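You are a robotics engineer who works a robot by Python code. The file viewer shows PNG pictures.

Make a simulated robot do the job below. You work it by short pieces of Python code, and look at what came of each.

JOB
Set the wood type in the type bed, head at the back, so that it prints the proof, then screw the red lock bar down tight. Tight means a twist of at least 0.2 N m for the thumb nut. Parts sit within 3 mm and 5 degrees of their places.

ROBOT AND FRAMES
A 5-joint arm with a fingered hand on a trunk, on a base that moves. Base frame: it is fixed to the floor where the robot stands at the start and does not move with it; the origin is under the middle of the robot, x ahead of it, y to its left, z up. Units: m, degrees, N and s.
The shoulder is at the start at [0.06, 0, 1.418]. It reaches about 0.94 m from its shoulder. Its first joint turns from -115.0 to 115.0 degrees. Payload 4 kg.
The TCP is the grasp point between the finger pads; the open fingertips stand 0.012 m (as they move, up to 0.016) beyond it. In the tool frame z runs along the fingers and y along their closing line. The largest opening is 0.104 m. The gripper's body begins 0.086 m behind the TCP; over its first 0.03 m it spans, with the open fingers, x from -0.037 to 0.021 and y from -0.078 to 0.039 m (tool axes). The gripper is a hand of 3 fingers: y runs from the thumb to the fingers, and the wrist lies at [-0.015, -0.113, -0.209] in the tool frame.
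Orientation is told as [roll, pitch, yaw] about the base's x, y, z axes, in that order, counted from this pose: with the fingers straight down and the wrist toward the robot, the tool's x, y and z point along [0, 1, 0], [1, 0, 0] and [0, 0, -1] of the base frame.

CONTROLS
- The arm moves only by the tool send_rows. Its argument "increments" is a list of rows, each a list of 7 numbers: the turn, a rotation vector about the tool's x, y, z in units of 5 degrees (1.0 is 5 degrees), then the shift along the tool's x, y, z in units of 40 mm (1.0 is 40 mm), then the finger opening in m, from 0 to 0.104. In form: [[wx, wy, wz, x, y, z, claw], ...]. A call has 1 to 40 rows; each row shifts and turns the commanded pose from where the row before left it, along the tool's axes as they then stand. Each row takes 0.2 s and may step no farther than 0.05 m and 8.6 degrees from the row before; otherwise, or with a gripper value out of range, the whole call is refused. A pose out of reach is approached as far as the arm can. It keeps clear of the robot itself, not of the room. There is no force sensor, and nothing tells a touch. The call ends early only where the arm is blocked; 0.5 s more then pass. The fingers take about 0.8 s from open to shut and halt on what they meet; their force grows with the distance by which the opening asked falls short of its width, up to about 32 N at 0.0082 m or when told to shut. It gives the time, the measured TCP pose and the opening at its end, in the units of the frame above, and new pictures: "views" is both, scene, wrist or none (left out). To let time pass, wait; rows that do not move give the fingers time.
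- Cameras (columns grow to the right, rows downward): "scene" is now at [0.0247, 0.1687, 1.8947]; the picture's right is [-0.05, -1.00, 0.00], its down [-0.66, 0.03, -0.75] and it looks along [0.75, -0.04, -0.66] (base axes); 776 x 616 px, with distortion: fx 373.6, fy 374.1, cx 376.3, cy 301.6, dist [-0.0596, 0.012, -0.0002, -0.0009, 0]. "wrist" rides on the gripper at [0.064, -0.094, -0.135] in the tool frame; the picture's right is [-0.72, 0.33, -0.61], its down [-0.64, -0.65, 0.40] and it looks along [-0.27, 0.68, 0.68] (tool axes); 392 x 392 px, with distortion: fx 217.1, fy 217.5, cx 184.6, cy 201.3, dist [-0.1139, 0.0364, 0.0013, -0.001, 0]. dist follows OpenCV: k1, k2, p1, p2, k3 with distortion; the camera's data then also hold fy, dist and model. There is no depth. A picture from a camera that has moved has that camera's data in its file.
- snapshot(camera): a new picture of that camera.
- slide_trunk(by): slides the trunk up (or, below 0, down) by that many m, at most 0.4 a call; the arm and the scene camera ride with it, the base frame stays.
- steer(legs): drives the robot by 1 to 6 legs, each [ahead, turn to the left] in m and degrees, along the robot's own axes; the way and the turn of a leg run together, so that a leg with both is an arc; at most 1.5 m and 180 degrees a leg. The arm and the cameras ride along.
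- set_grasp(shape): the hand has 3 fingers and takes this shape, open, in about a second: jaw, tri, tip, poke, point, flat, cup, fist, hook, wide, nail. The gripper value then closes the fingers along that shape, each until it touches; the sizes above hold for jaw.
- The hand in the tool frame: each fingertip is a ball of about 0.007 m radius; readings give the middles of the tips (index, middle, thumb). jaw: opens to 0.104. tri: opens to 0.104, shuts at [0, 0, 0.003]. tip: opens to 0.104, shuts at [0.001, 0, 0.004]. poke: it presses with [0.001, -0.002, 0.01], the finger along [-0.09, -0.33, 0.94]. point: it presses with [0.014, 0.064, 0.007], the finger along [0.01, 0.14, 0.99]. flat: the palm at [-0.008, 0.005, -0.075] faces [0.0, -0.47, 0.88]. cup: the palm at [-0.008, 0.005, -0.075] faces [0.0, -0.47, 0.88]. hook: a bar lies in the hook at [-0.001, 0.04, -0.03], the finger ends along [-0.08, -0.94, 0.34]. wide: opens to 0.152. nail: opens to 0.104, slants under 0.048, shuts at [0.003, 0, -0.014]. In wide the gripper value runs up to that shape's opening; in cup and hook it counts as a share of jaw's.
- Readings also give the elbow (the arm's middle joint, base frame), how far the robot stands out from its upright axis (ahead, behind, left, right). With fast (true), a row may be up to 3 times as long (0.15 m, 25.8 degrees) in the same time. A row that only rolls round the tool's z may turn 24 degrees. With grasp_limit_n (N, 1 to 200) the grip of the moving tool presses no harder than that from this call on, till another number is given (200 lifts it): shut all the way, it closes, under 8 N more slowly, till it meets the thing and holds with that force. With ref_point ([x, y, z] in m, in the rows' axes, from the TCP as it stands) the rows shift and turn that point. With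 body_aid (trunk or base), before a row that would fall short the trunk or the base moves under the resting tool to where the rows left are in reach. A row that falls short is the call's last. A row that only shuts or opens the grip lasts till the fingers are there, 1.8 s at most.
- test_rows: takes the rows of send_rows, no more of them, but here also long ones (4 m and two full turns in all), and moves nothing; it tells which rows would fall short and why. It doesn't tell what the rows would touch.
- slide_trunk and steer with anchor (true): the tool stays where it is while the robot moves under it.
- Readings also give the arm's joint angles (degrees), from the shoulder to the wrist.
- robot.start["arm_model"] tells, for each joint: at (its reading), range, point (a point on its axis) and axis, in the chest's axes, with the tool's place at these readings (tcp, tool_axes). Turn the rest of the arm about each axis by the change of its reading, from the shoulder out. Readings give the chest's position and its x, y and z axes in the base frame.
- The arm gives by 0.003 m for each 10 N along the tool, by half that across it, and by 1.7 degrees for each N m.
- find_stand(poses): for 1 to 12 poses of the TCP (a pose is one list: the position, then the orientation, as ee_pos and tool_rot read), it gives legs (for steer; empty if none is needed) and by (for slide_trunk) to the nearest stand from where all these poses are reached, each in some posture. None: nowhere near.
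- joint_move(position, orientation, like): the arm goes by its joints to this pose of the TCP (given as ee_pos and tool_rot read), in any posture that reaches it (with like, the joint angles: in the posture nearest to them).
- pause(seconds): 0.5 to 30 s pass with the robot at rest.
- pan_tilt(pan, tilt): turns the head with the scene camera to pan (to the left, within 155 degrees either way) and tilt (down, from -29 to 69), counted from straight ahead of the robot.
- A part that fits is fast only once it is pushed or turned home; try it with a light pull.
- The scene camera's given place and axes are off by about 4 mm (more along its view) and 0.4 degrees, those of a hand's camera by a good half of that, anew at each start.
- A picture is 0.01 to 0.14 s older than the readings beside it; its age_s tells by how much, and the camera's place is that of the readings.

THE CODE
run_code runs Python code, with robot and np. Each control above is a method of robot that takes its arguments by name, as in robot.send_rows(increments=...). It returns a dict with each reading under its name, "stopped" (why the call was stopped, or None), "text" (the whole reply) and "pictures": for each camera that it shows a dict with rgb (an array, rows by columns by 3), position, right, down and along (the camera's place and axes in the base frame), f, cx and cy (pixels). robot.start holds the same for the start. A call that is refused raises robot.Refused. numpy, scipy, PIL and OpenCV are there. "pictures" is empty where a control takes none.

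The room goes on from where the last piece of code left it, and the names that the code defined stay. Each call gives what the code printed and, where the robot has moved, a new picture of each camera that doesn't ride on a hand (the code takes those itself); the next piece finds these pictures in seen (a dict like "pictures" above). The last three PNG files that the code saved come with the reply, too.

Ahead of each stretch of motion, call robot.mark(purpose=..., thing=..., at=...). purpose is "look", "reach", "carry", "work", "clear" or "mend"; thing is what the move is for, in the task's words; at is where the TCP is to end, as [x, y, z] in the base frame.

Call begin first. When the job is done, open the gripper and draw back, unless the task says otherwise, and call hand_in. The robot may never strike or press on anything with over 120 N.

Request:
begin()

```text
The code runs in /workdir/runs/start0.
time_s: 0.0
ee_pos: [0.3092, -0.1367, 0.9562]
tool_rot: [3.2, -28.1, -35.1]
width: 0.1035
shape: jaw
fingertips: [[0.006, 0.0585, 0.0031], [-0.0109, 0.059, 0.0034], [-0.0001, -0.0596, 0.0031]]
joint angles: [32.2, 96.5, 0.0, 133.4, 0.0, -115.2, 3.1]
elbow: [0.3414, -0.1789, 1.3424]
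trunk travel left (down, up): [-0.931, 0.059]
robot x, y, heading: [-0.0038, -0.0017, -0.0]
stands out: [0.426, 0.286, 0.326, 0.326]
chest position: [-0.0003, 0.0005, 1.419]
chest axes: [[1.0, 0.0, 0.0], [0.0, 1.0, 0.0], [0.0, 0.0, 1.0]]
head pan, tilt: [-2.8, 41.6]
at 0 s; pictures: scene
```

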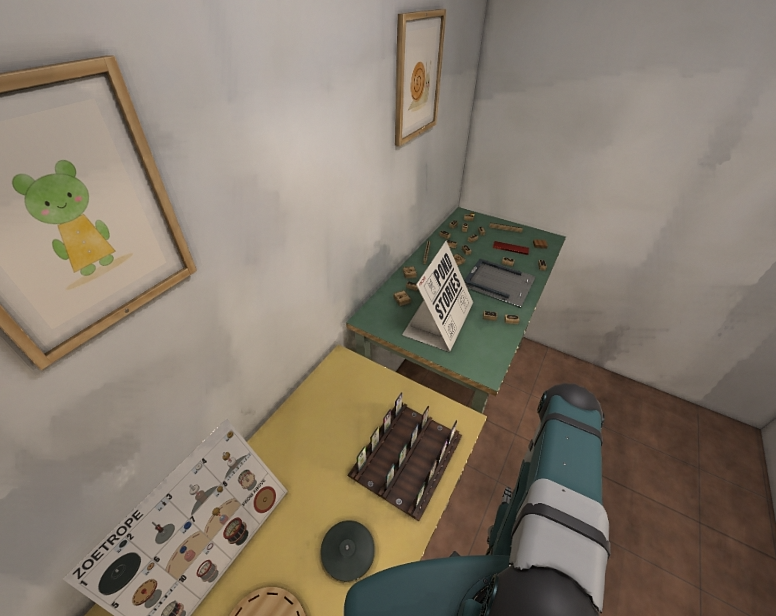

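```python
import json
s=robot.start
for k,v in s.items():
    if k not in('pictures',): print(k, v)
for c,p in s['pictures'].items():
    print(c,{k:v for k,v in p.items() if k!='rgb'})
print([m for m in dir(robot) if not m.startswith('_')])
from PIL import Image
im=Image.fromarray(s['pictures']['scene']['rgb'])
im.crop((330,180,600,420)).resize((1080,960),Image.LANCZOS).save('a.png')
```

```text
stopped None
text time_s: 0.0
ee_pos: [0.3092, -0.1367, 0.9562]
tool_rot: [3.2, -28.1, -35.1]
width: 0.1035
shape: jaw
fingertips: [[0.006, 0.0585, 0.0031], [-0.0109, 0.059, 0.0034], [-0.0001, -0.0596, 0.0031]]
joint angles: [32.2, 96.5, 0.0, 133.4, 0.0, -115.2, 3.1]
elbow: [0.3414, -0.1789, 1.3424]
trunk travel left (down, up): [-0.931, 0.059]
robot x, y, heading: [-0.0038, -0.0017, -0.0]
stands out: [0.426, 0.286, 0.326, 0.326]
chest position: [-0.0003, 0.0005, 1.419]
chest axes: [[1.0, 0.0, 0.0], [0.0, 1.0, 0.0], [0.0, 0.0, 1.0]]
head pan, tilt: [-2.8, 41.6]
time_s 0.0
ee_pos [0.3092, -0.1367, 0.9562]
tool_rot [3.2, -28.1, -35.1]
width 0.1035
shape jaw
fingertips [[0.006, 0.0585, 0.0031], [-0.0109, 0.059, 0.0034], [-0.0001, -0.0596, 0.0031]]
joint angles [32.2, 96.5, 0.0, 133.4, 0.0, -115.2, 3.1]
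elbow [0.3414, -0.1789, 1.3424]
trunk travel left (down, up) [-0.931, 0.059]
robot x, y, heading [-0.0038, -0.0017, -0.0]
stands out [0.426, 0.286, 0.326, 0.326]
chest position [-0.0003, 0.0005, 1.419]
chest axes [[1.0, 0.0, 0.0], [0.0, 1.0, 0.0], [0.0, 0.0, 1.0]]
head pan, tilt [-2.8, 41.6]
arm_model {'at': [32.23, 96.53, 0.0, 133.4, 0.0, -115.17, 3.1], 'range': [[-112.0, 112.0], [-18.0, 155.0], [0.0, 0.0], [2.0, 147.0], [0.0, 0.0], [-115.0, 115.0], [-172.0, 172.0]], 'point': [[0.06, 0.0, -0.0999], [0.06, 0.0, 0.0001], [0.1455, -0.054, -0.0115], [0.3416, -0.1776, -0.0757], [0.2885, -0.1441, -0.1773], [0.1324, -0.0457, -0.3326], [0.1861, -0.0796, -0.3619]], 'axis': [[0.0, 0.0, -1.0], [0.5334, 0.8459, 0.0], [0.0, 0.0, 0.0], [0.5334, 0.8459, 0.0], [0.0, 0.0, 0.0], [0.5334, 0.8459, 0.0], [0.7681, -0.4843, -0.4188]], 'slides': [False, False, False, False, False, False, False], 'tcp': [0.31, -0.1376, -0.4624], 'tool_axes': [[0.5518, 0.8326, 0.0491], [0.7217, -0.5062, 0.4721], [0.4179, -0.225, -0.8802]]}
scene {'position': array([0.0247, 0.1687, 1.8947]), 'right': array([-0.049 , -0.9988,  0.    ]), 'down': array([-0.6627,  0.0325, -0.7482]), 'along': array([ 0.7473, -0.0367, -0.6635]), 'f': 373.6, 'cx': 376.3, 'cy': 301.6, 'fy': 374.1, 'dist': array([-0.0596,  0.012 , -0.0002, -0.0009,  0.    ]), 'model': 'radial', 'age_s': 0.044}
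wrist {'position': array([ 0.2196, -0.0062,  1.032 ]), 'right': array([-0.4181, -0.6252,  0.659 ]), 'down': array([-0.655 , -0.2952, -0.6956]), 'along': array([ 0.6294, -0.7225, -0.2861]), 'f': 217.1, 'cx': 184.6, 'cy': 201.3, 'fy': 217.5, 'dist': array([-0.1139,  0.0364,  0.0013, -0.001 ,  0.    ]), 'model': 'radial', 'age_s': 0.026}
['Refused', 'start']
at 0 s; pictures: a.png
```

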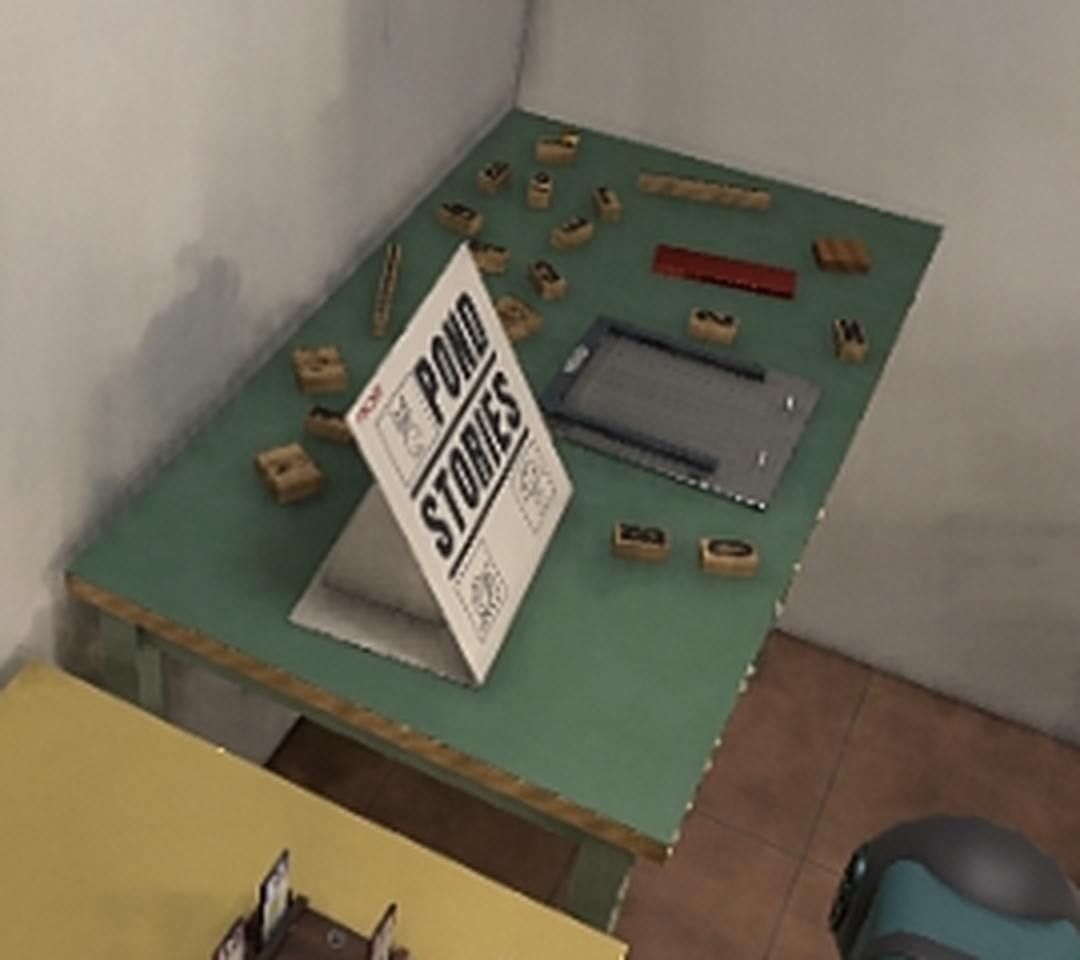

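```python
import cv2
from scipy.spatial.transform import Rotation as Rot
np.set_printoptions(precision=4,suppress=True,linewidth=160)
def K_of(p): return np.array([[p['f'],0,p['cx']],[0,p.get('fy',p['f']),p['cy']],[0,0,1.]])
def Rc(p): return np.stack([p['right'],p['down'],p['along']],1)
def rays(p,uv):
    uv=np.array(uv,float).reshape(-1,1,2)
    n=cv2.undistortPointsIter(uv,K_of(p),np.array(p['dist']),None,None,(3,50,1e-9)).reshape(-1,2)
    d=np.c_[n,np.ones(len(n))]@Rc(p).T
    return d/np.linalg.norm(d,axis=1,keepdims=True)
def bp(p,uv,z):
    d=rays(p,uv); t=(z-p['position'][2])/d[:,2]
    return p['position']+d*t[:,None]
def proj(p,P):
    P=np.array(P,float).reshape(-1,3); q=(P-p['position'])@Rc(p)
    uv,_=cv2.projectPoints(q,np.zeros(3),np.zeros(3),K_of(p),np.array(p['dist']))
    return uv.reshape(-1,2)
S0=s['pictures']['scene']
print('floor',bp(S0,[(525,338),(620,372),(760,425),(776,415),(405,359)],0))
for z in(0.7,0.75,0.8,0.85,0.9):
    print(z); print(bp(S0,[(346,323),(497,391),(566,236),(459,207),(338,346),(487,417),(425,560),(500,282)],z)[:,:2].round(3).tolist())
Image.fromarray(s['pictures']['wrist']['rgb']).resize((784,784)).save('b.png')
```

```text
floor [[ 1.7273 -0.9507  0.    ]
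 [ 1.3985 -1.4739  0.    ]
 [ 0.9677 -2.1176  0.    ]
 [ 1.0224 -2.2732  0.    ]
 [ 1.5863 -0.0956  0.    ]]
0.7
[[1.231, 0.247], [0.833, -0.334], [1.919, -1.091], [2.311, -0.508], [1.094, 0.279], [0.725, -0.266], [0.294, 0.021], [1.491, -0.543]]
0.75
[[1.181, 0.244], [0.799, -0.313], [1.839, -1.039], [2.215, -0.479], [1.049, 0.275], [0.696, -0.247], [0.283, 0.027], [1.43, -0.513]]
0.8
[[1.13, 0.24], [0.766, -0.292], [1.76, -0.986], [2.12, -0.451], [1.005, 0.27], [0.666, -0.229], [0.271, 0.033], [1.368, -0.483]]
0.85
[[1.08, 0.237], [0.732, -0.271], [1.681, -0.933], [2.024, -0.423], [0.96, 0.265], [0.637, -0.211], [0.26, 0.039], [1.307, -0.453]]
0.9
[[1.029, 0.234], [0.698, -0.25], [1.602, -0.88], [1.928, -0.394], [0.915, 0.261], [0.608, -0.193], [0.249, 0.045], [1.246, -0.424]]
at 0 s; pictures: b.png
```

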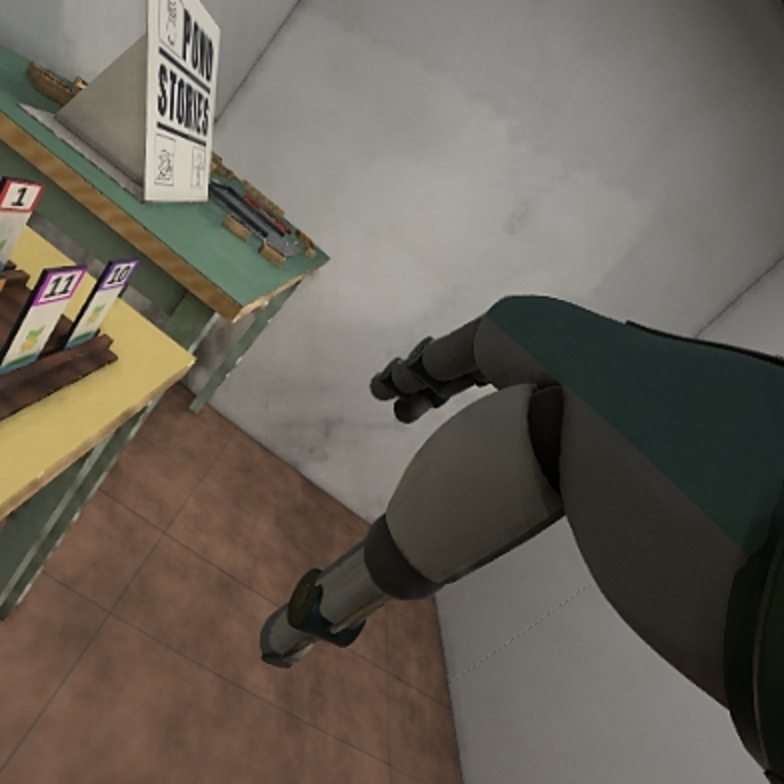

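```python
def tri(obs):
    A=np.zeros((3,3));b=np.zeros(3)
    for p,uv in obs:
        d=rays(p,[uv])[0];M=np.eye(3)-np.outer(d,d);A+=M;b+=M@p['position']
    X=np.linalg.solve(A,b)
    return X,[np.round(proj(p,X)[0]-np.array(uv),1).tolist() for p,uv in obs]
W0=s['pictures']['wrist']
print(tri([(S0,(497,390)),(W0,(121,153))]))
print(tri([(S0,(565.5,236.5)),(W0,(164.5,129.5))]))
print(tri([(S0,(487,417)),(W0,(97,179))]))
print(tri([(S0,(449.5,351)),(W0,(72.5,100))]))
print(bp(W0,[(98,205),(185,260),(228,345),(232,391)],0))
```

```text
(array([ 0.7385, -0.2752,  0.845 ]), [[0.4, 0.1], [-0.4, -0.3]])
(array([ 1.6877, -0.9382,  0.8421]), [[0.4, 0.1], [-0.2, -0.1]])
(array([ 0.6813, -0.2377,  0.7749]), [[-0.2, -0.1], [0.3, 0.1]])
(array([ 0.911 , -0.1446,  0.8545]), [[0.3, -0.0], [-0.4, -0.2]])
[[ 1.6578 -0.8715  0.    ]
 [ 1.2007 -1.7569  0.    ]
 [ 0.3622 -1.7415  0.    ]
 [ 0.1079 -1.5175  0.    ]]
at 0 s; pictures: none, as the robot has not moved
```

```python
A=np.array([0.7385,-0.2752]);B=np.array([1.6877,-0.9382])
U=(B-A)/np.linalg.norm(B-A);N=np.array([-U[1],U[0]]);print(np.degrees(np.arctan2(U[1],U[0])),A@U,A@N,B@U)
def un(P): P=np.atleast_2d(P);return np.c_[P[:,:2]@U,P[:,:2]@N]
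pts=[(555,142),(495,172),(540,183),(607,198),(458,210),(572,228),(488,250),(547,272),(513,312),(320,362),(328,415),(288,465),(640,535),(728,548),(713,320),(850,332),(840,250),(640,180),(770,195),(656,258),(795,283),(393,245),(378,330),(600,320),(822,380),(765,507),(540,410),(790,403),(762,459)]
for q in pts:
    P=bp(S0,[(330+q[0]/4-0.375,180+q[1]/4-0.375)],0.865);print(q,un(P))
print(un(bp(S0,[(346,323),(459,207),(402,334),(449,351),(473,303)],0.845)))
```

```text
-34.93364200995898 0.7630210052661435 0.19727198362323017 1.920842079525893
(555, 142) [[1.8102 0.7199]]
(495, 172) [[1.6849 0.7584]]
(540, 183) [[1.6906 0.6947]]
(607, 198) [[1.7026 0.6034]]
(458, 210) [[1.5655 0.7601]]
(572, 228) [[1.6048 0.6158]]
(488, 250) [[1.4966 0.6874]]
(547, 272) [[1.4896 0.6046]]
(513, 312) [[1.3854 0.6067]]
(320, 362) [[1.1728 0.7559]]
(328, 415) [[1.0919 0.7024]]
(288, 465) [[0.9949 0.6985]]
(640, 535) [[1.0897 0.3444]]
(728, 548) [[1.1187 0.2623]]
(713, 320) [[1.5002 0.3958]]
(850, 332) [[1.5657 0.2477]]
(840, 250) [[1.7441 0.3027]]
(640, 180) [[1.7732 0.5817]]
(770, 195) [[1.832  0.4183]]
(656, 258) [[1.5951 0.499 ]]
(795, 283) [[1.635  0.3323]]
(393, 245) [[1.442  0.7949]]
(378, 330) [[1.265  0.7277]]
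(600, 320) [[1.4262 0.5117]]
(822, 380) [[1.4514 0.2524]]
(765, 507) [[1.1997 0.2477]]
(540, 410) [[1.2252 0.5074]]
(790, 403) [[1.3885 0.2726]]
(762, 459) [[1.2745 0.2722]]
[[0.7535 0.8158]
 [1.9106 0.8156]
 [0.8194 0.5977]
 [0.8363 0.4079]
 [1.1364 0.4301]]
at 0 s; pictures: none, as the robot has not moved
```

```python
end=1.36*U+(-0.07)*N
robot.mark(purpose="reach",thing="the table with the type bed",at=[float(end[0]+0.29),float(end[1]+0.175),0.956])
r=robot.steer(legs=[[0,-62],[1.037,0],[0.3*np.radians(117),117],[0.13,0]])
print(r['text'])
robot.mark(purpose="look",thing="wood type, type bed and proof",at=r['ee_pos'])
r=robot.pan_tilt(pan=-8,tilt=58)
print(r['text'])
print(un(np.array(r['robot x, y, heading'][:2])))
```

```text
time_s: 14.5
ee_pos: [1.3784, -0.7141, 0.9565]
tool_rot: [3.2, -28.1, 18.0]
width: 0.1035
shape: jaw
fingertips: [[0.006, 0.0585, 0.0031], [-0.0109, 0.059, 0.0034], [-0.0001, -0.0596, 0.0031]]
joint angles: [32.2, 96.5, 0.0, 133.4, 0.0, -115.1, 3.1]
elbow: [1.4293, -0.7132, 1.3445]
trunk travel left (down, up): [-0.931, 0.059]
robot x, y, heading: [1.0797, -0.8802, 53.2]
stands out: [0.425, 0.286, 0.326, 0.326]
chest position: [1.0811, -0.8786, 1.4173]
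chest axes: [[0.6021, 0.7984, 0.0005], [-0.7984, 0.6021, 0.0], [-0.0003, -0.0004, 1.0]]
head pan, tilt: [-2.8, 41.6]
cut short: leg 3
time_s: 15.7
ee_pos: [1.3787, -0.7137, 0.9564]
tool_rot: [3.2, -28.1, 18.0]
width: 0.1035
shape: jaw
fingertips: [[0.006, 0.0585, 0.0031], [-0.0109, 0.059, 0.0034], [-0.0001, -0.0596, 0.0031]]
joint angles: [32.2, 96.5, 0.0, 133.4, 0.0, -115.1, 3.1]
elbow: [1.4293, -0.7132, 1.3445]
trunk travel left (down, up): [-0.931, 0.059]
robot x, y, heading: [1.0797, -0.8802, 53.2]
stands out: [0.426, 0.286, 0.326, 0.326]
chest position: [1.0809, -0.8791, 1.4181]
chest axes: [[0.6021, 0.7984, 0.0], [-0.7984, 0.6021, 0.0], [0.0, 0.0, 1.0]]
head pan, tilt: [-8.1, 58.0]
[[ 1.3892 -0.1033]]
at 16 s; pictures: scene
```

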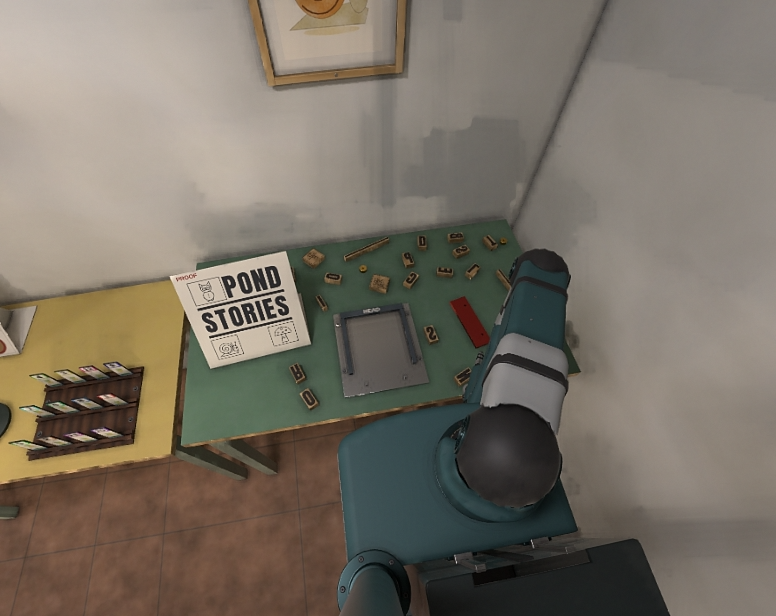

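```python
def snap(cam,n=1):
    ims=[];
    for i in range(n):
        q=robot.snapshot(camera=cam); p=q['pictures'][cam]; ims.append(p['rgb'].astype(float))
    p=dict(p); p['rgb']=np.clip(np.mean(ims,0),0,255).astype(np.uint8); p['rgbf']=np.mean(ims,0)
    return p
def crop(p,box,sc,name,gain=1.0):
    im=np.clip(p['rgb'].astype(float)*gain,0,255).astype(np.uint8)
    x0,y0,x1,y1=box
    Image.fromarray(im).crop(box).resize((int((x1-x0)*sc),int((y1-y0)*sc)),Image.BICUBIC).save(name)
S1=snap('scene',6)
W1=snap('wrist',3)
print({k:v for k,v in S1.items() if k[:3]!='rgb'})
crop(S1,(280,210,530,420),5,'a.png',1.4)
crop(S1,(160,235,330,375),6,'b.png',1.1)
crop(W1,(0,0,392,392),2.5,'c.png',1.2)
```

```text
{'position': array([ 0.9563, -0.7735,  1.8724]), 'right': array([ 0.7061, -0.7081,  0.    ]), 'down': array([-0.6007, -0.599 , -0.5296]), 'along': array([ 0.375 ,  0.3739, -0.8483]), 'f': 373.6, 'cx': 376.3, 'cy': 301.6, 'fy': 374.1, 'dist': array([-0.0596,  0.012 , -0.0002, -0.0009,  0.    ]), 'model': 'radial', 'age_s': 0.042}
at 16 s; pictures: a.png, b.png, c.png
```

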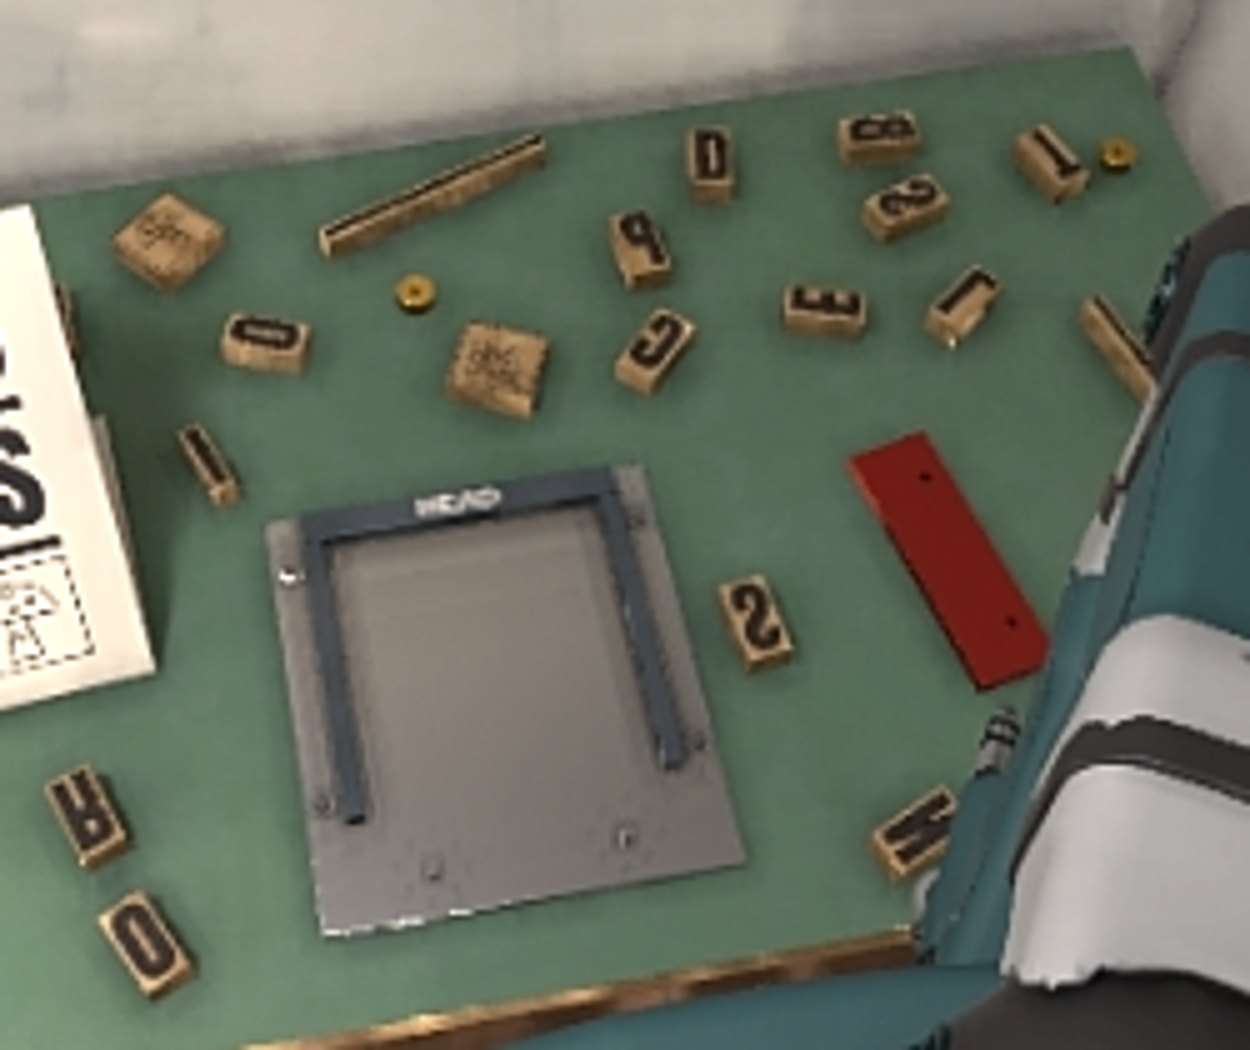

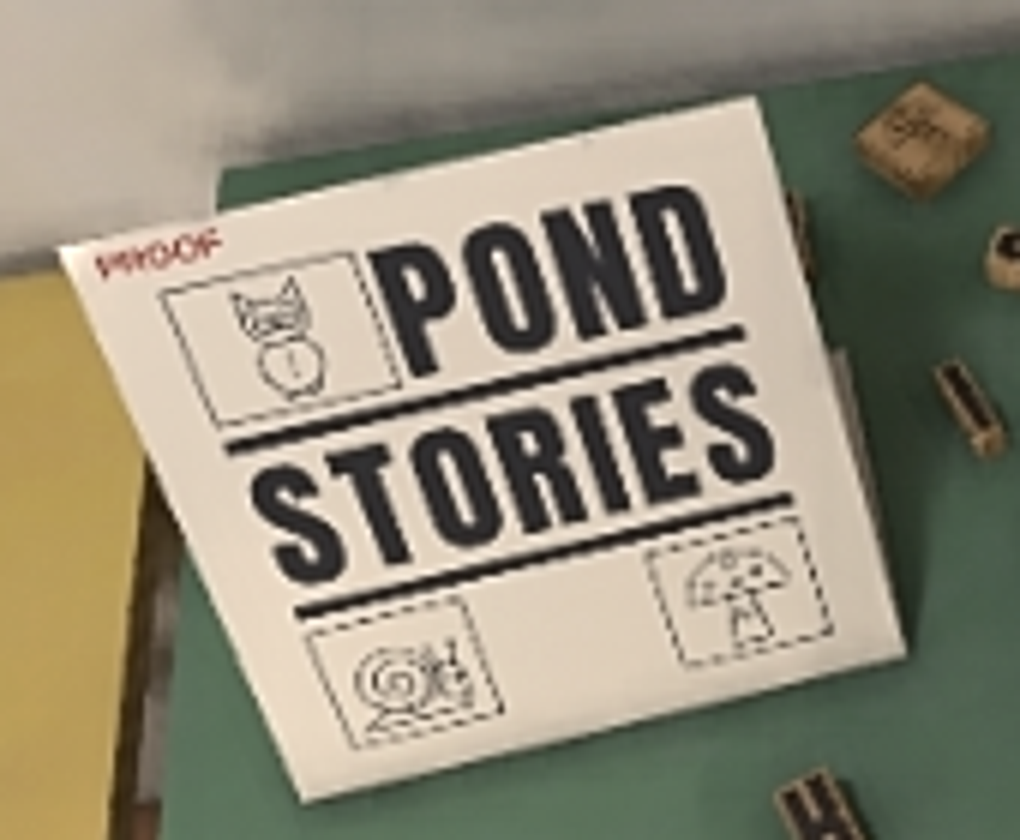

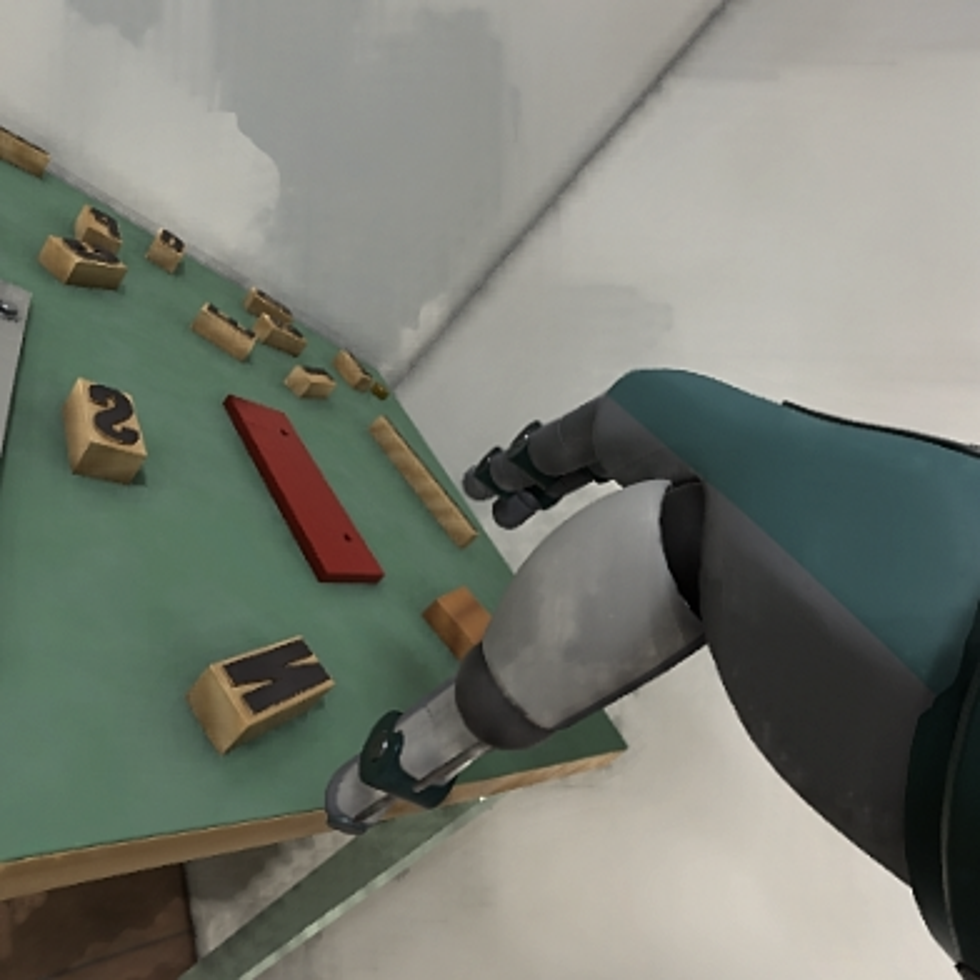

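```python
from PIL import ImageDraw
def W(u,n,z=0.0):
    return np.array([u*U[0]+n*N[0],u*U[1]+n*N[1],z])
def ortho(p,u0,u1,n0,n1,z,res=0.001,gain=1.3,grid=0.05,name=None):
    us=np.arange(u0,u1,res)+res/2; ns=np.arange(n1,n0,-res)-res/2
    uu,nn=np.meshgrid(us,ns)
    P=np.stack([uu*U[0]+nn*N[0],uu*U[1]+nn*N[1],np.full_like(uu,z)],-1).reshape(-1,3)
    q=(P-p['position'])@Rc(p); x=q[:,0]/q[:,2];y=q[:,1]/q[:,2];r2=x*x+y*y
    k1,k2,p1,p2,k3=p['dist'];f=1+k1*r2+k2*r2*r2
    xd=x*f+2*p1*x*y+p2*(r2+2*x*x);yd=y*f+p1*(r2+2*y*y)+2*p2*x*y
    mx=(xd*p['f']+p['cx']);my=(yd*p['fy']+p['cy']); mx[q[:,2]<0.01]=-10
    src=p.get('rgbf',p['rgb']).astype(np.float32)
    o=cv2.remap(src,mx.reshape(uu.shape).astype(np.float32),my.reshape(uu.shape).astype(np.float32),cv2.INTER_CUBIC)
    im=Image.fromarray(np.clip(o*gain,0,255).astype(np.uint8))
    if grid:
        d=ImageDraw.Draw(im)
        for u in np.arange(np.ceil(u0/grid)*grid,u1,grid):
            X=(u-u0)/res; d.line([(X,0),(X,8)],fill='yellow'); d.text((X+2,8),'%.2f'%u,fill='yellow')
            for n in np.arange(np.ceil(n0/grid)*grid,n1,grid):
                Y=(n1-n)/res; d.line([(X-2,Y),(X+2,Y)],fill='cyan'); d.line([(X,Y-2),(X,Y+2)],fill='cyan')
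        for n in np.arange(np.ceil(n0/grid)*grid,n1,grid):
            Y=(n1-n)/res; d.text((2,Y-5),'%.2f'%n,fill='yellow')
    if name: im.save(name)
    return im
ortho(S1,0.75,1.95,0.15,0.87,0.868,0.0008,name='a.png')
ortho(S0,0.75,1.95,0.15,0.87,0.868,0.0008,name='b.png')
print(tri([(S0,(497,390)),(W0,(121,153)),(S1,(181.5,442.5))]))
print(tri([(S0,(565.5,236.5)),(W0,(164.5,129.5)),(S1,(580,371)),(W1,(250.5,298))]))
print(tri([(S0,(459,207)),(S1,(505.5,219))]))
```

```text
(array([ 0.7312, -0.2705,  0.851 ]), [[0.1, 1.0], [-0.0, -1.4], [0.8, 0.3]])
(array([ 1.6632, -0.9229,  0.8488]), [[0.0, 1.5], [0.1, -0.5], [1.6, 0.9], [-0.6, -2.6]])
(array([ 1.9997, -0.4149,  0.8635]), [[-0.1, -0.1], [-0.0, 0.2]])
at 16 s; pictures: a.png, b.png
```

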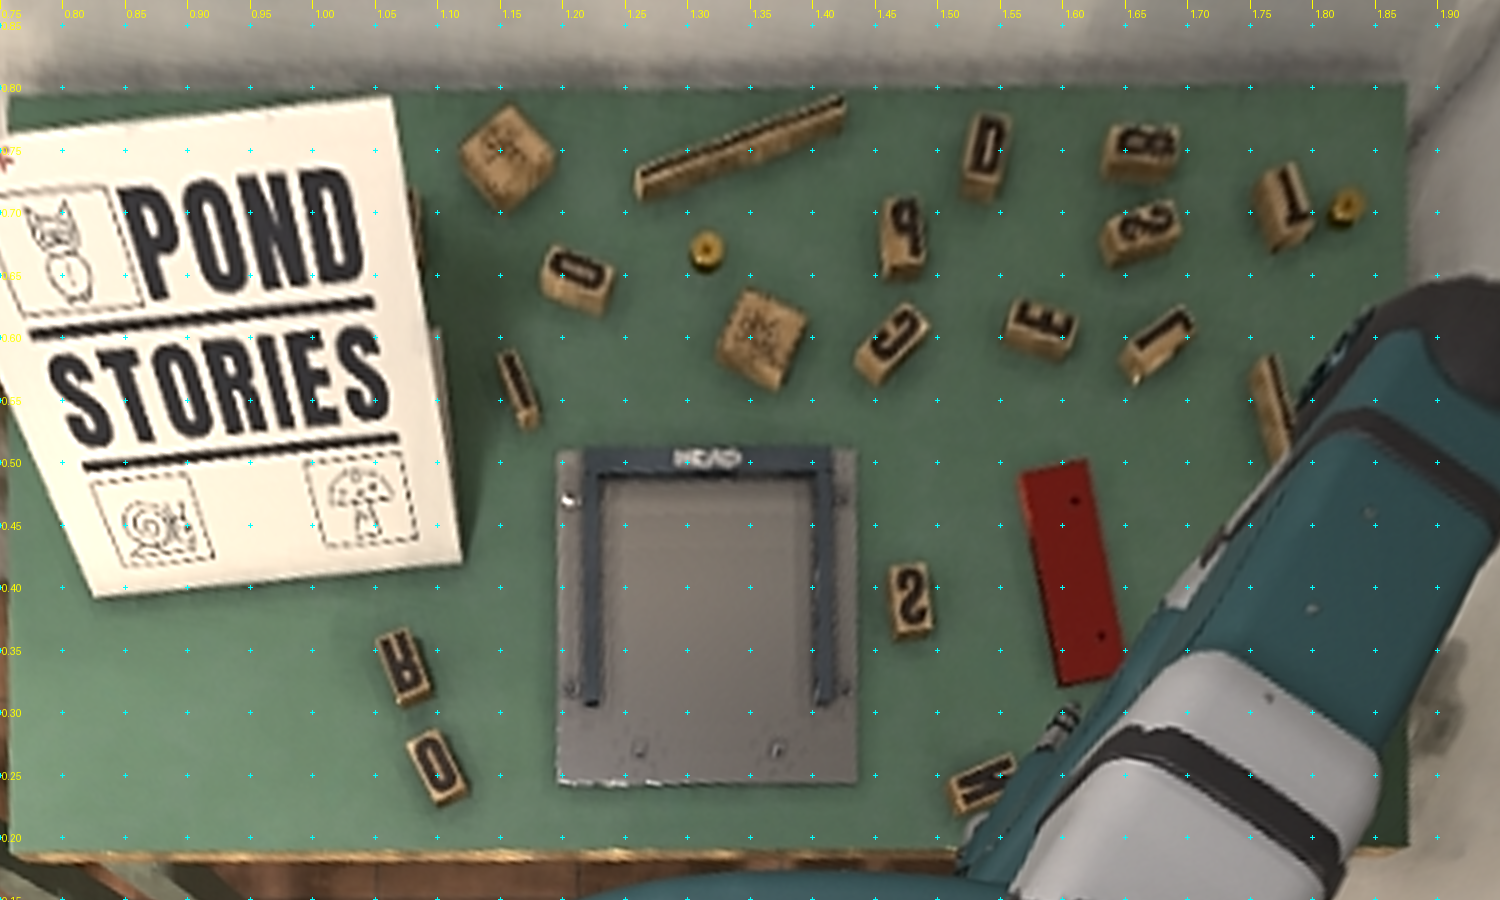

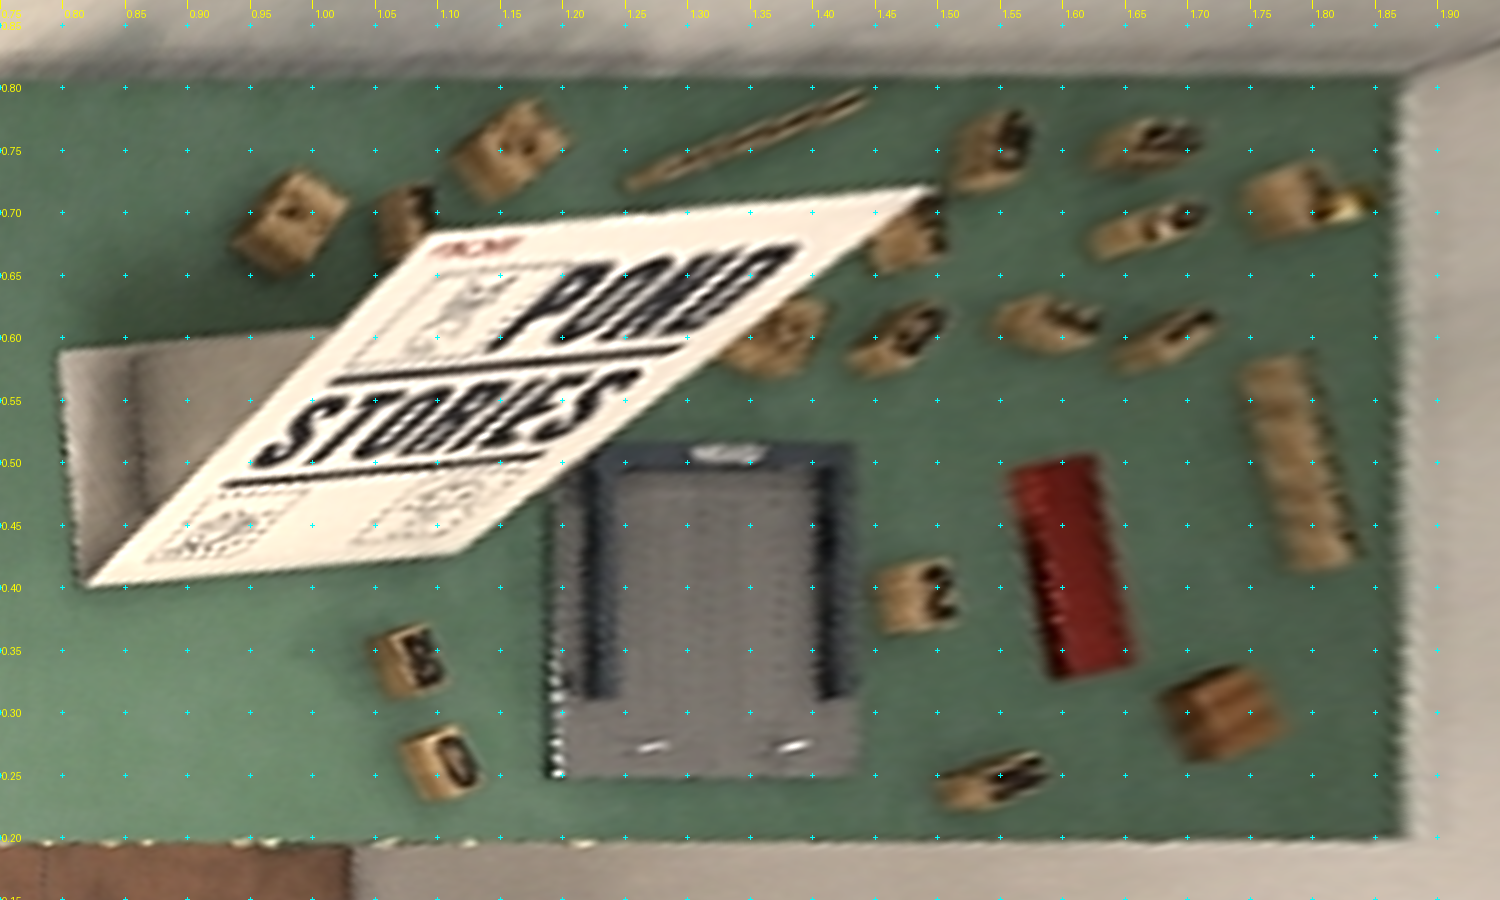

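```python
W1=snap('wrist',8)
crop(W1,(10,140,210,310),6,'a.png',1.4)
# proof rectification
cs=np.array([(160+60/6,235+248/6),(160+755/6,235+96/6),(160+907/6,235+655/6),(160+303/6,235+803/6)])-0.5
n_=cv2.undistortPointsIter(cs.reshape(-1,1,2),K_of(S1),np.array(S1['dist']),None,None,(3,50,1e-9)).reshape(-1,2)
cs0=[(330+346/4,180+421/4),(330+467/4,180+241/4),(330+574/4,180+491/4),(330+481/4,180+686/4)]
PC=[tri([(S1,a),(S0,np.array(b)-0.5)]) for a,b in zip(cs,cs0)]
for X,e in PC: print(un(X),X[2],e)
PC=np.array([x for x,e in PC]); print([np.linalg.norm(PC[i]-PC[(i+1)%4]) for i in range(4)])
H=cv2.getPerspectiveTransform(np.float32([(0,0),(900,0),(900,900),(0,900)]),np.float32(n_))
g=np.stack(np.meshgrid(np.arange(900),np.arange(900)),-1).reshape(-1,1,2).astype(np.float32)
q=cv2.perspectiveTransform(g,H).reshape(-1,2)
uv,_=cv2.projectPoints(np.c_[q,np.ones(len(q))].astype(float),np.zeros(3),np.zeros(3),K_of(S1),np.array(S1['dist']))
uv=uv.reshape(900,900,2).astype(np.float32)
PROOF=cv2.remap(S1['rgbf'].astype(np.float32),uv[...,0],uv[...,1],cv2.INTER_CUBIC)
Image.fromarray(np.clip(PROOF*1.1,0,255).astype(np.uint8)).save('b.png')
```

```text
[[0.8066 0.5499]] 1.1157570183202097 [[-0.0, -1.0], [0.5, 0.6]]
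[[1.1044 0.5744]] 1.1221620766410219 [[-0.0, -1.3], [0.5, 0.7]]
[[1.1195 0.4253]] 0.8623877308294265 [[0.0, -0.6], [0.3, 0.3]]
[[0.8227 0.3988]] 0.8606244490970886 [[0.1, -1.0], [0.6, 0.6]]
[np.float64(0.29888882040709613), np.float64(0.2999195910053746), np.float64(0.2979972733354094), np.float64(0.2969896850049652)]
at 16 s; pictures: a.png, b.png
```

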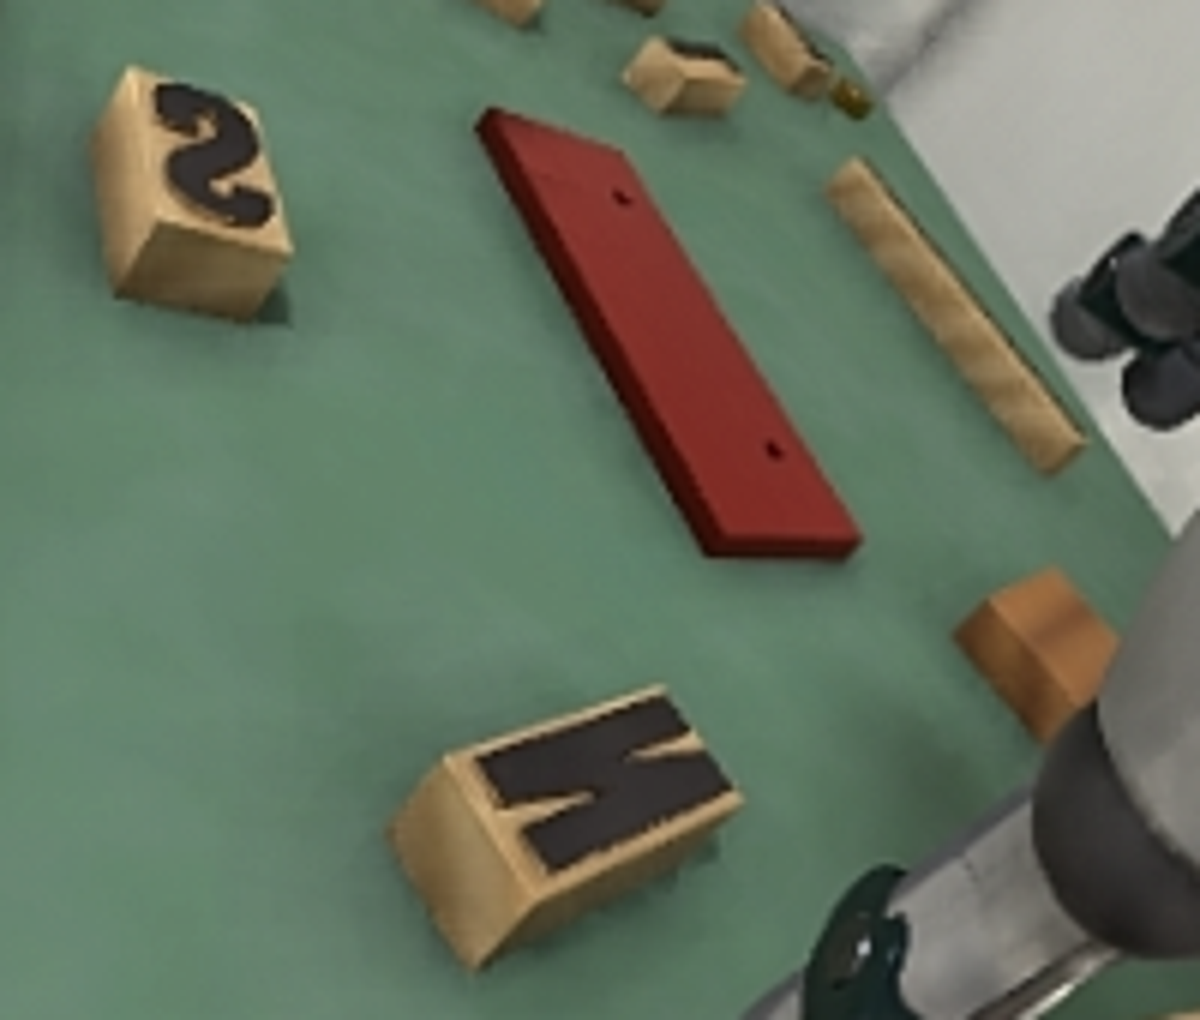

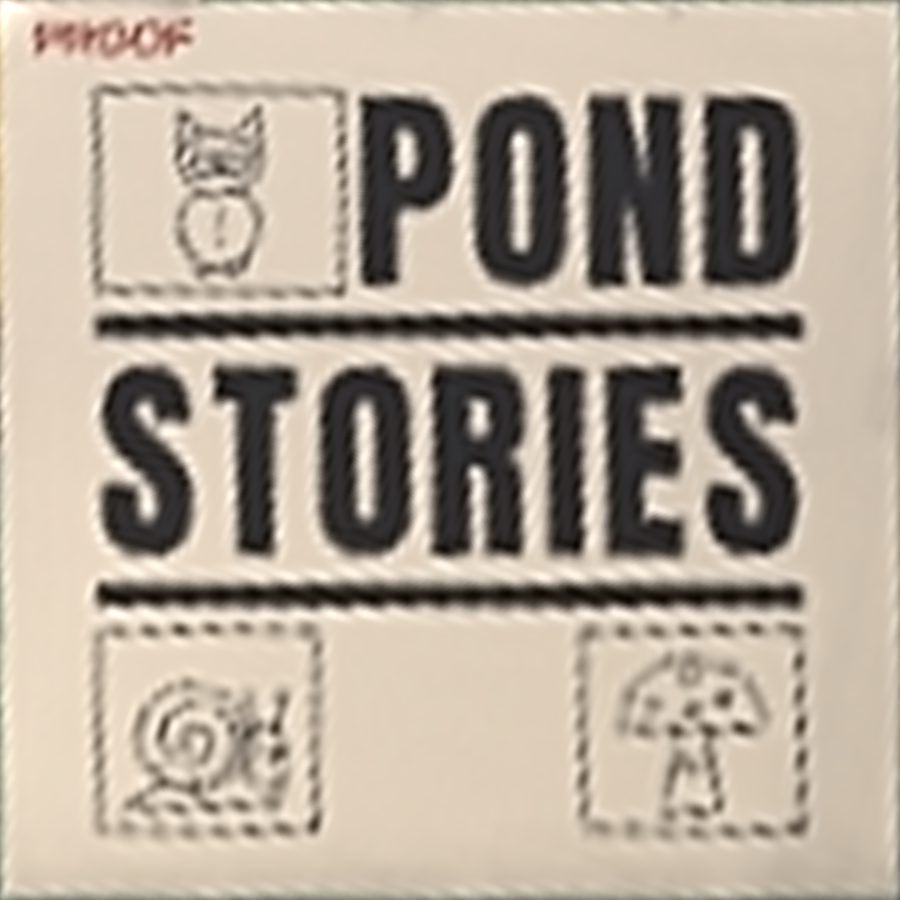

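```python
from scipy.optimize import least_squares, brentq
from scipy.ndimage import map_coordinates, gaussian_filter, gaussian_filter1d
am=s['arm_model']
TA=np.array(am['tool_axes']).T
u_,_,vt=np.linalg.svd(TA);TA=u_@vt
AX=TA.T@np.array(am['axis'][6]);AX/=np.linalg.norm(AX)
WR=TA.T@(np.array(am['point'][5])-np.array(am['tcp']))
print('roll axis',AX,'wrist',WR, 'pitch axis in tool',TA.T@np.array(am['axis'][5]))
L1=np.linalg.norm(np.array(am['point'][3])-am['point'][1]);L2=np.linalg.norm(np.array(am['point'][5])-am['point'][3]);print(L1,L2)
R00=np.array([[0,1,0],[1,0,0],[0,0,-1.]]).T
def Rfrom(rot): return Rot.from_euler('xyz',rot,degrees=True).as_matrix()@R00
def rotof(R): return Rot.from_matrix(R@R00.T).as_euler('xyz',degrees=True)
print(Rfrom(s['tool_rot']).T, TA.T)
# check wrist camera pose against tool pose
def camtool(p,rd):
    R=Rfrom(rd['tool_rot']);return R.T@(p['position']-np.array(rd['ee_pos'])), R.T@Rc(p)
print(camtool(W0,s)); print(camtool(W1,r))
q=robot.snapshot(camera='wrist'); print(q.keys()); print(q['text'])
```

```text
roll axis [0.     0.6018 0.7986] wrist [-0.0151 -0.1134 -0.2091] pitch axis in tool [ 0.9986 -0.0432  0.0326]
0.34144686263019025 0.3565948120766762
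[[ 0.5526  0.832   0.0492]
 [ 0.7217 -0.5072  0.471 ]
 [ 0.4169 -0.2247 -0.8808]] [[ 0.5518  0.8325  0.0491]
 [ 0.7217 -0.5062  0.4721]
 [ 0.4179 -0.225  -0.8802]]
(array([ 0.0628, -0.0952, -0.1334]), array([[-0.7188, -0.6418, -0.2674],
       [ 0.3258, -0.6506,  0.686 ],
       [-0.6142,  0.406 ,  0.6767]]))
(array([ 0.0629, -0.0967, -0.1338]), array([[-0.7199, -0.6396, -0.2697],
       [ 0.3255, -0.6543,  0.6826],
       [-0.613 ,  0.4035,  0.6792]]))
dict_keys(['stopped', 'text', 'taken', 'pictures'])
taken
at 16 s; pictures: none, as the robot has not moved
```

```python
for p in (W0,W1,q['pictures']['wrist']): print(p['position'],p['right'],p['down'],p['along'])
print(S1['position'],seen['scene']['position'])
print(r['ee_pos'],r['tool_rot'])
print(np.abs(W1['rgb'].astype(float)-q['pictures']['wrist']['rgb']).mean())
t=robot.test_rows(increments=[[0,0,0,0,0,-0.5,0.07],[0,0,1,0,0,0,0.07],[0,0,1,0,0,0,0.07]]);print(t['text'])
t=robot.test_rows(increments=[[0,0,0.2,0,0,0,0.07]]*8);print(t['text'])
```

```text
[ 0.2196 -0.0062  1.032 ] [-0.4181 -0.6252  0.659 ] [-0.655  -0.2952 -0.6956] [ 0.6294 -0.7225 -0.2861]
[ 1.219  -0.7074  1.0318] [ 0.2496 -0.7107  0.6578] [-0.1621 -0.7004 -0.6951] [ 0.9547  0.0669 -0.29  ]
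[ 1.219  -0.7074  1.0318] [ 0.2496 -0.7107  0.6578] [-0.1621 -0.7004 -0.6951] [ 0.9547  0.0669 -0.29  ]
[ 0.9563 -0.7735  1.8724] [ 0.9563 -0.7735  1.8724]
[1.3787, -0.7137, 0.9564] [3.2, -28.1, 18.0]
0.6835151152297654
would fall short: row 1, 2, 3 (row 1: joint 4 at its end (1 is at the shoulder); short by 0.012 m and 1.0 degrees; no clear posture reaches the last pose from here; with body_aid the robot looks for a place from which the rows are in reach)
fingertips at the last pose, as now bent (base frame): [[1.421, -0.705, 0.998], [1.425, -0.722, 0.995], [1.318, -0.724, 0.945]]
every row is in reach
fingertips at the last pose, as now bent (base frame): [[1.429, -0.699, 0.98], [1.434, -0.716, 0.978], [1.327, -0.722, 0.927]]
at 16 s; pictures: scene
```

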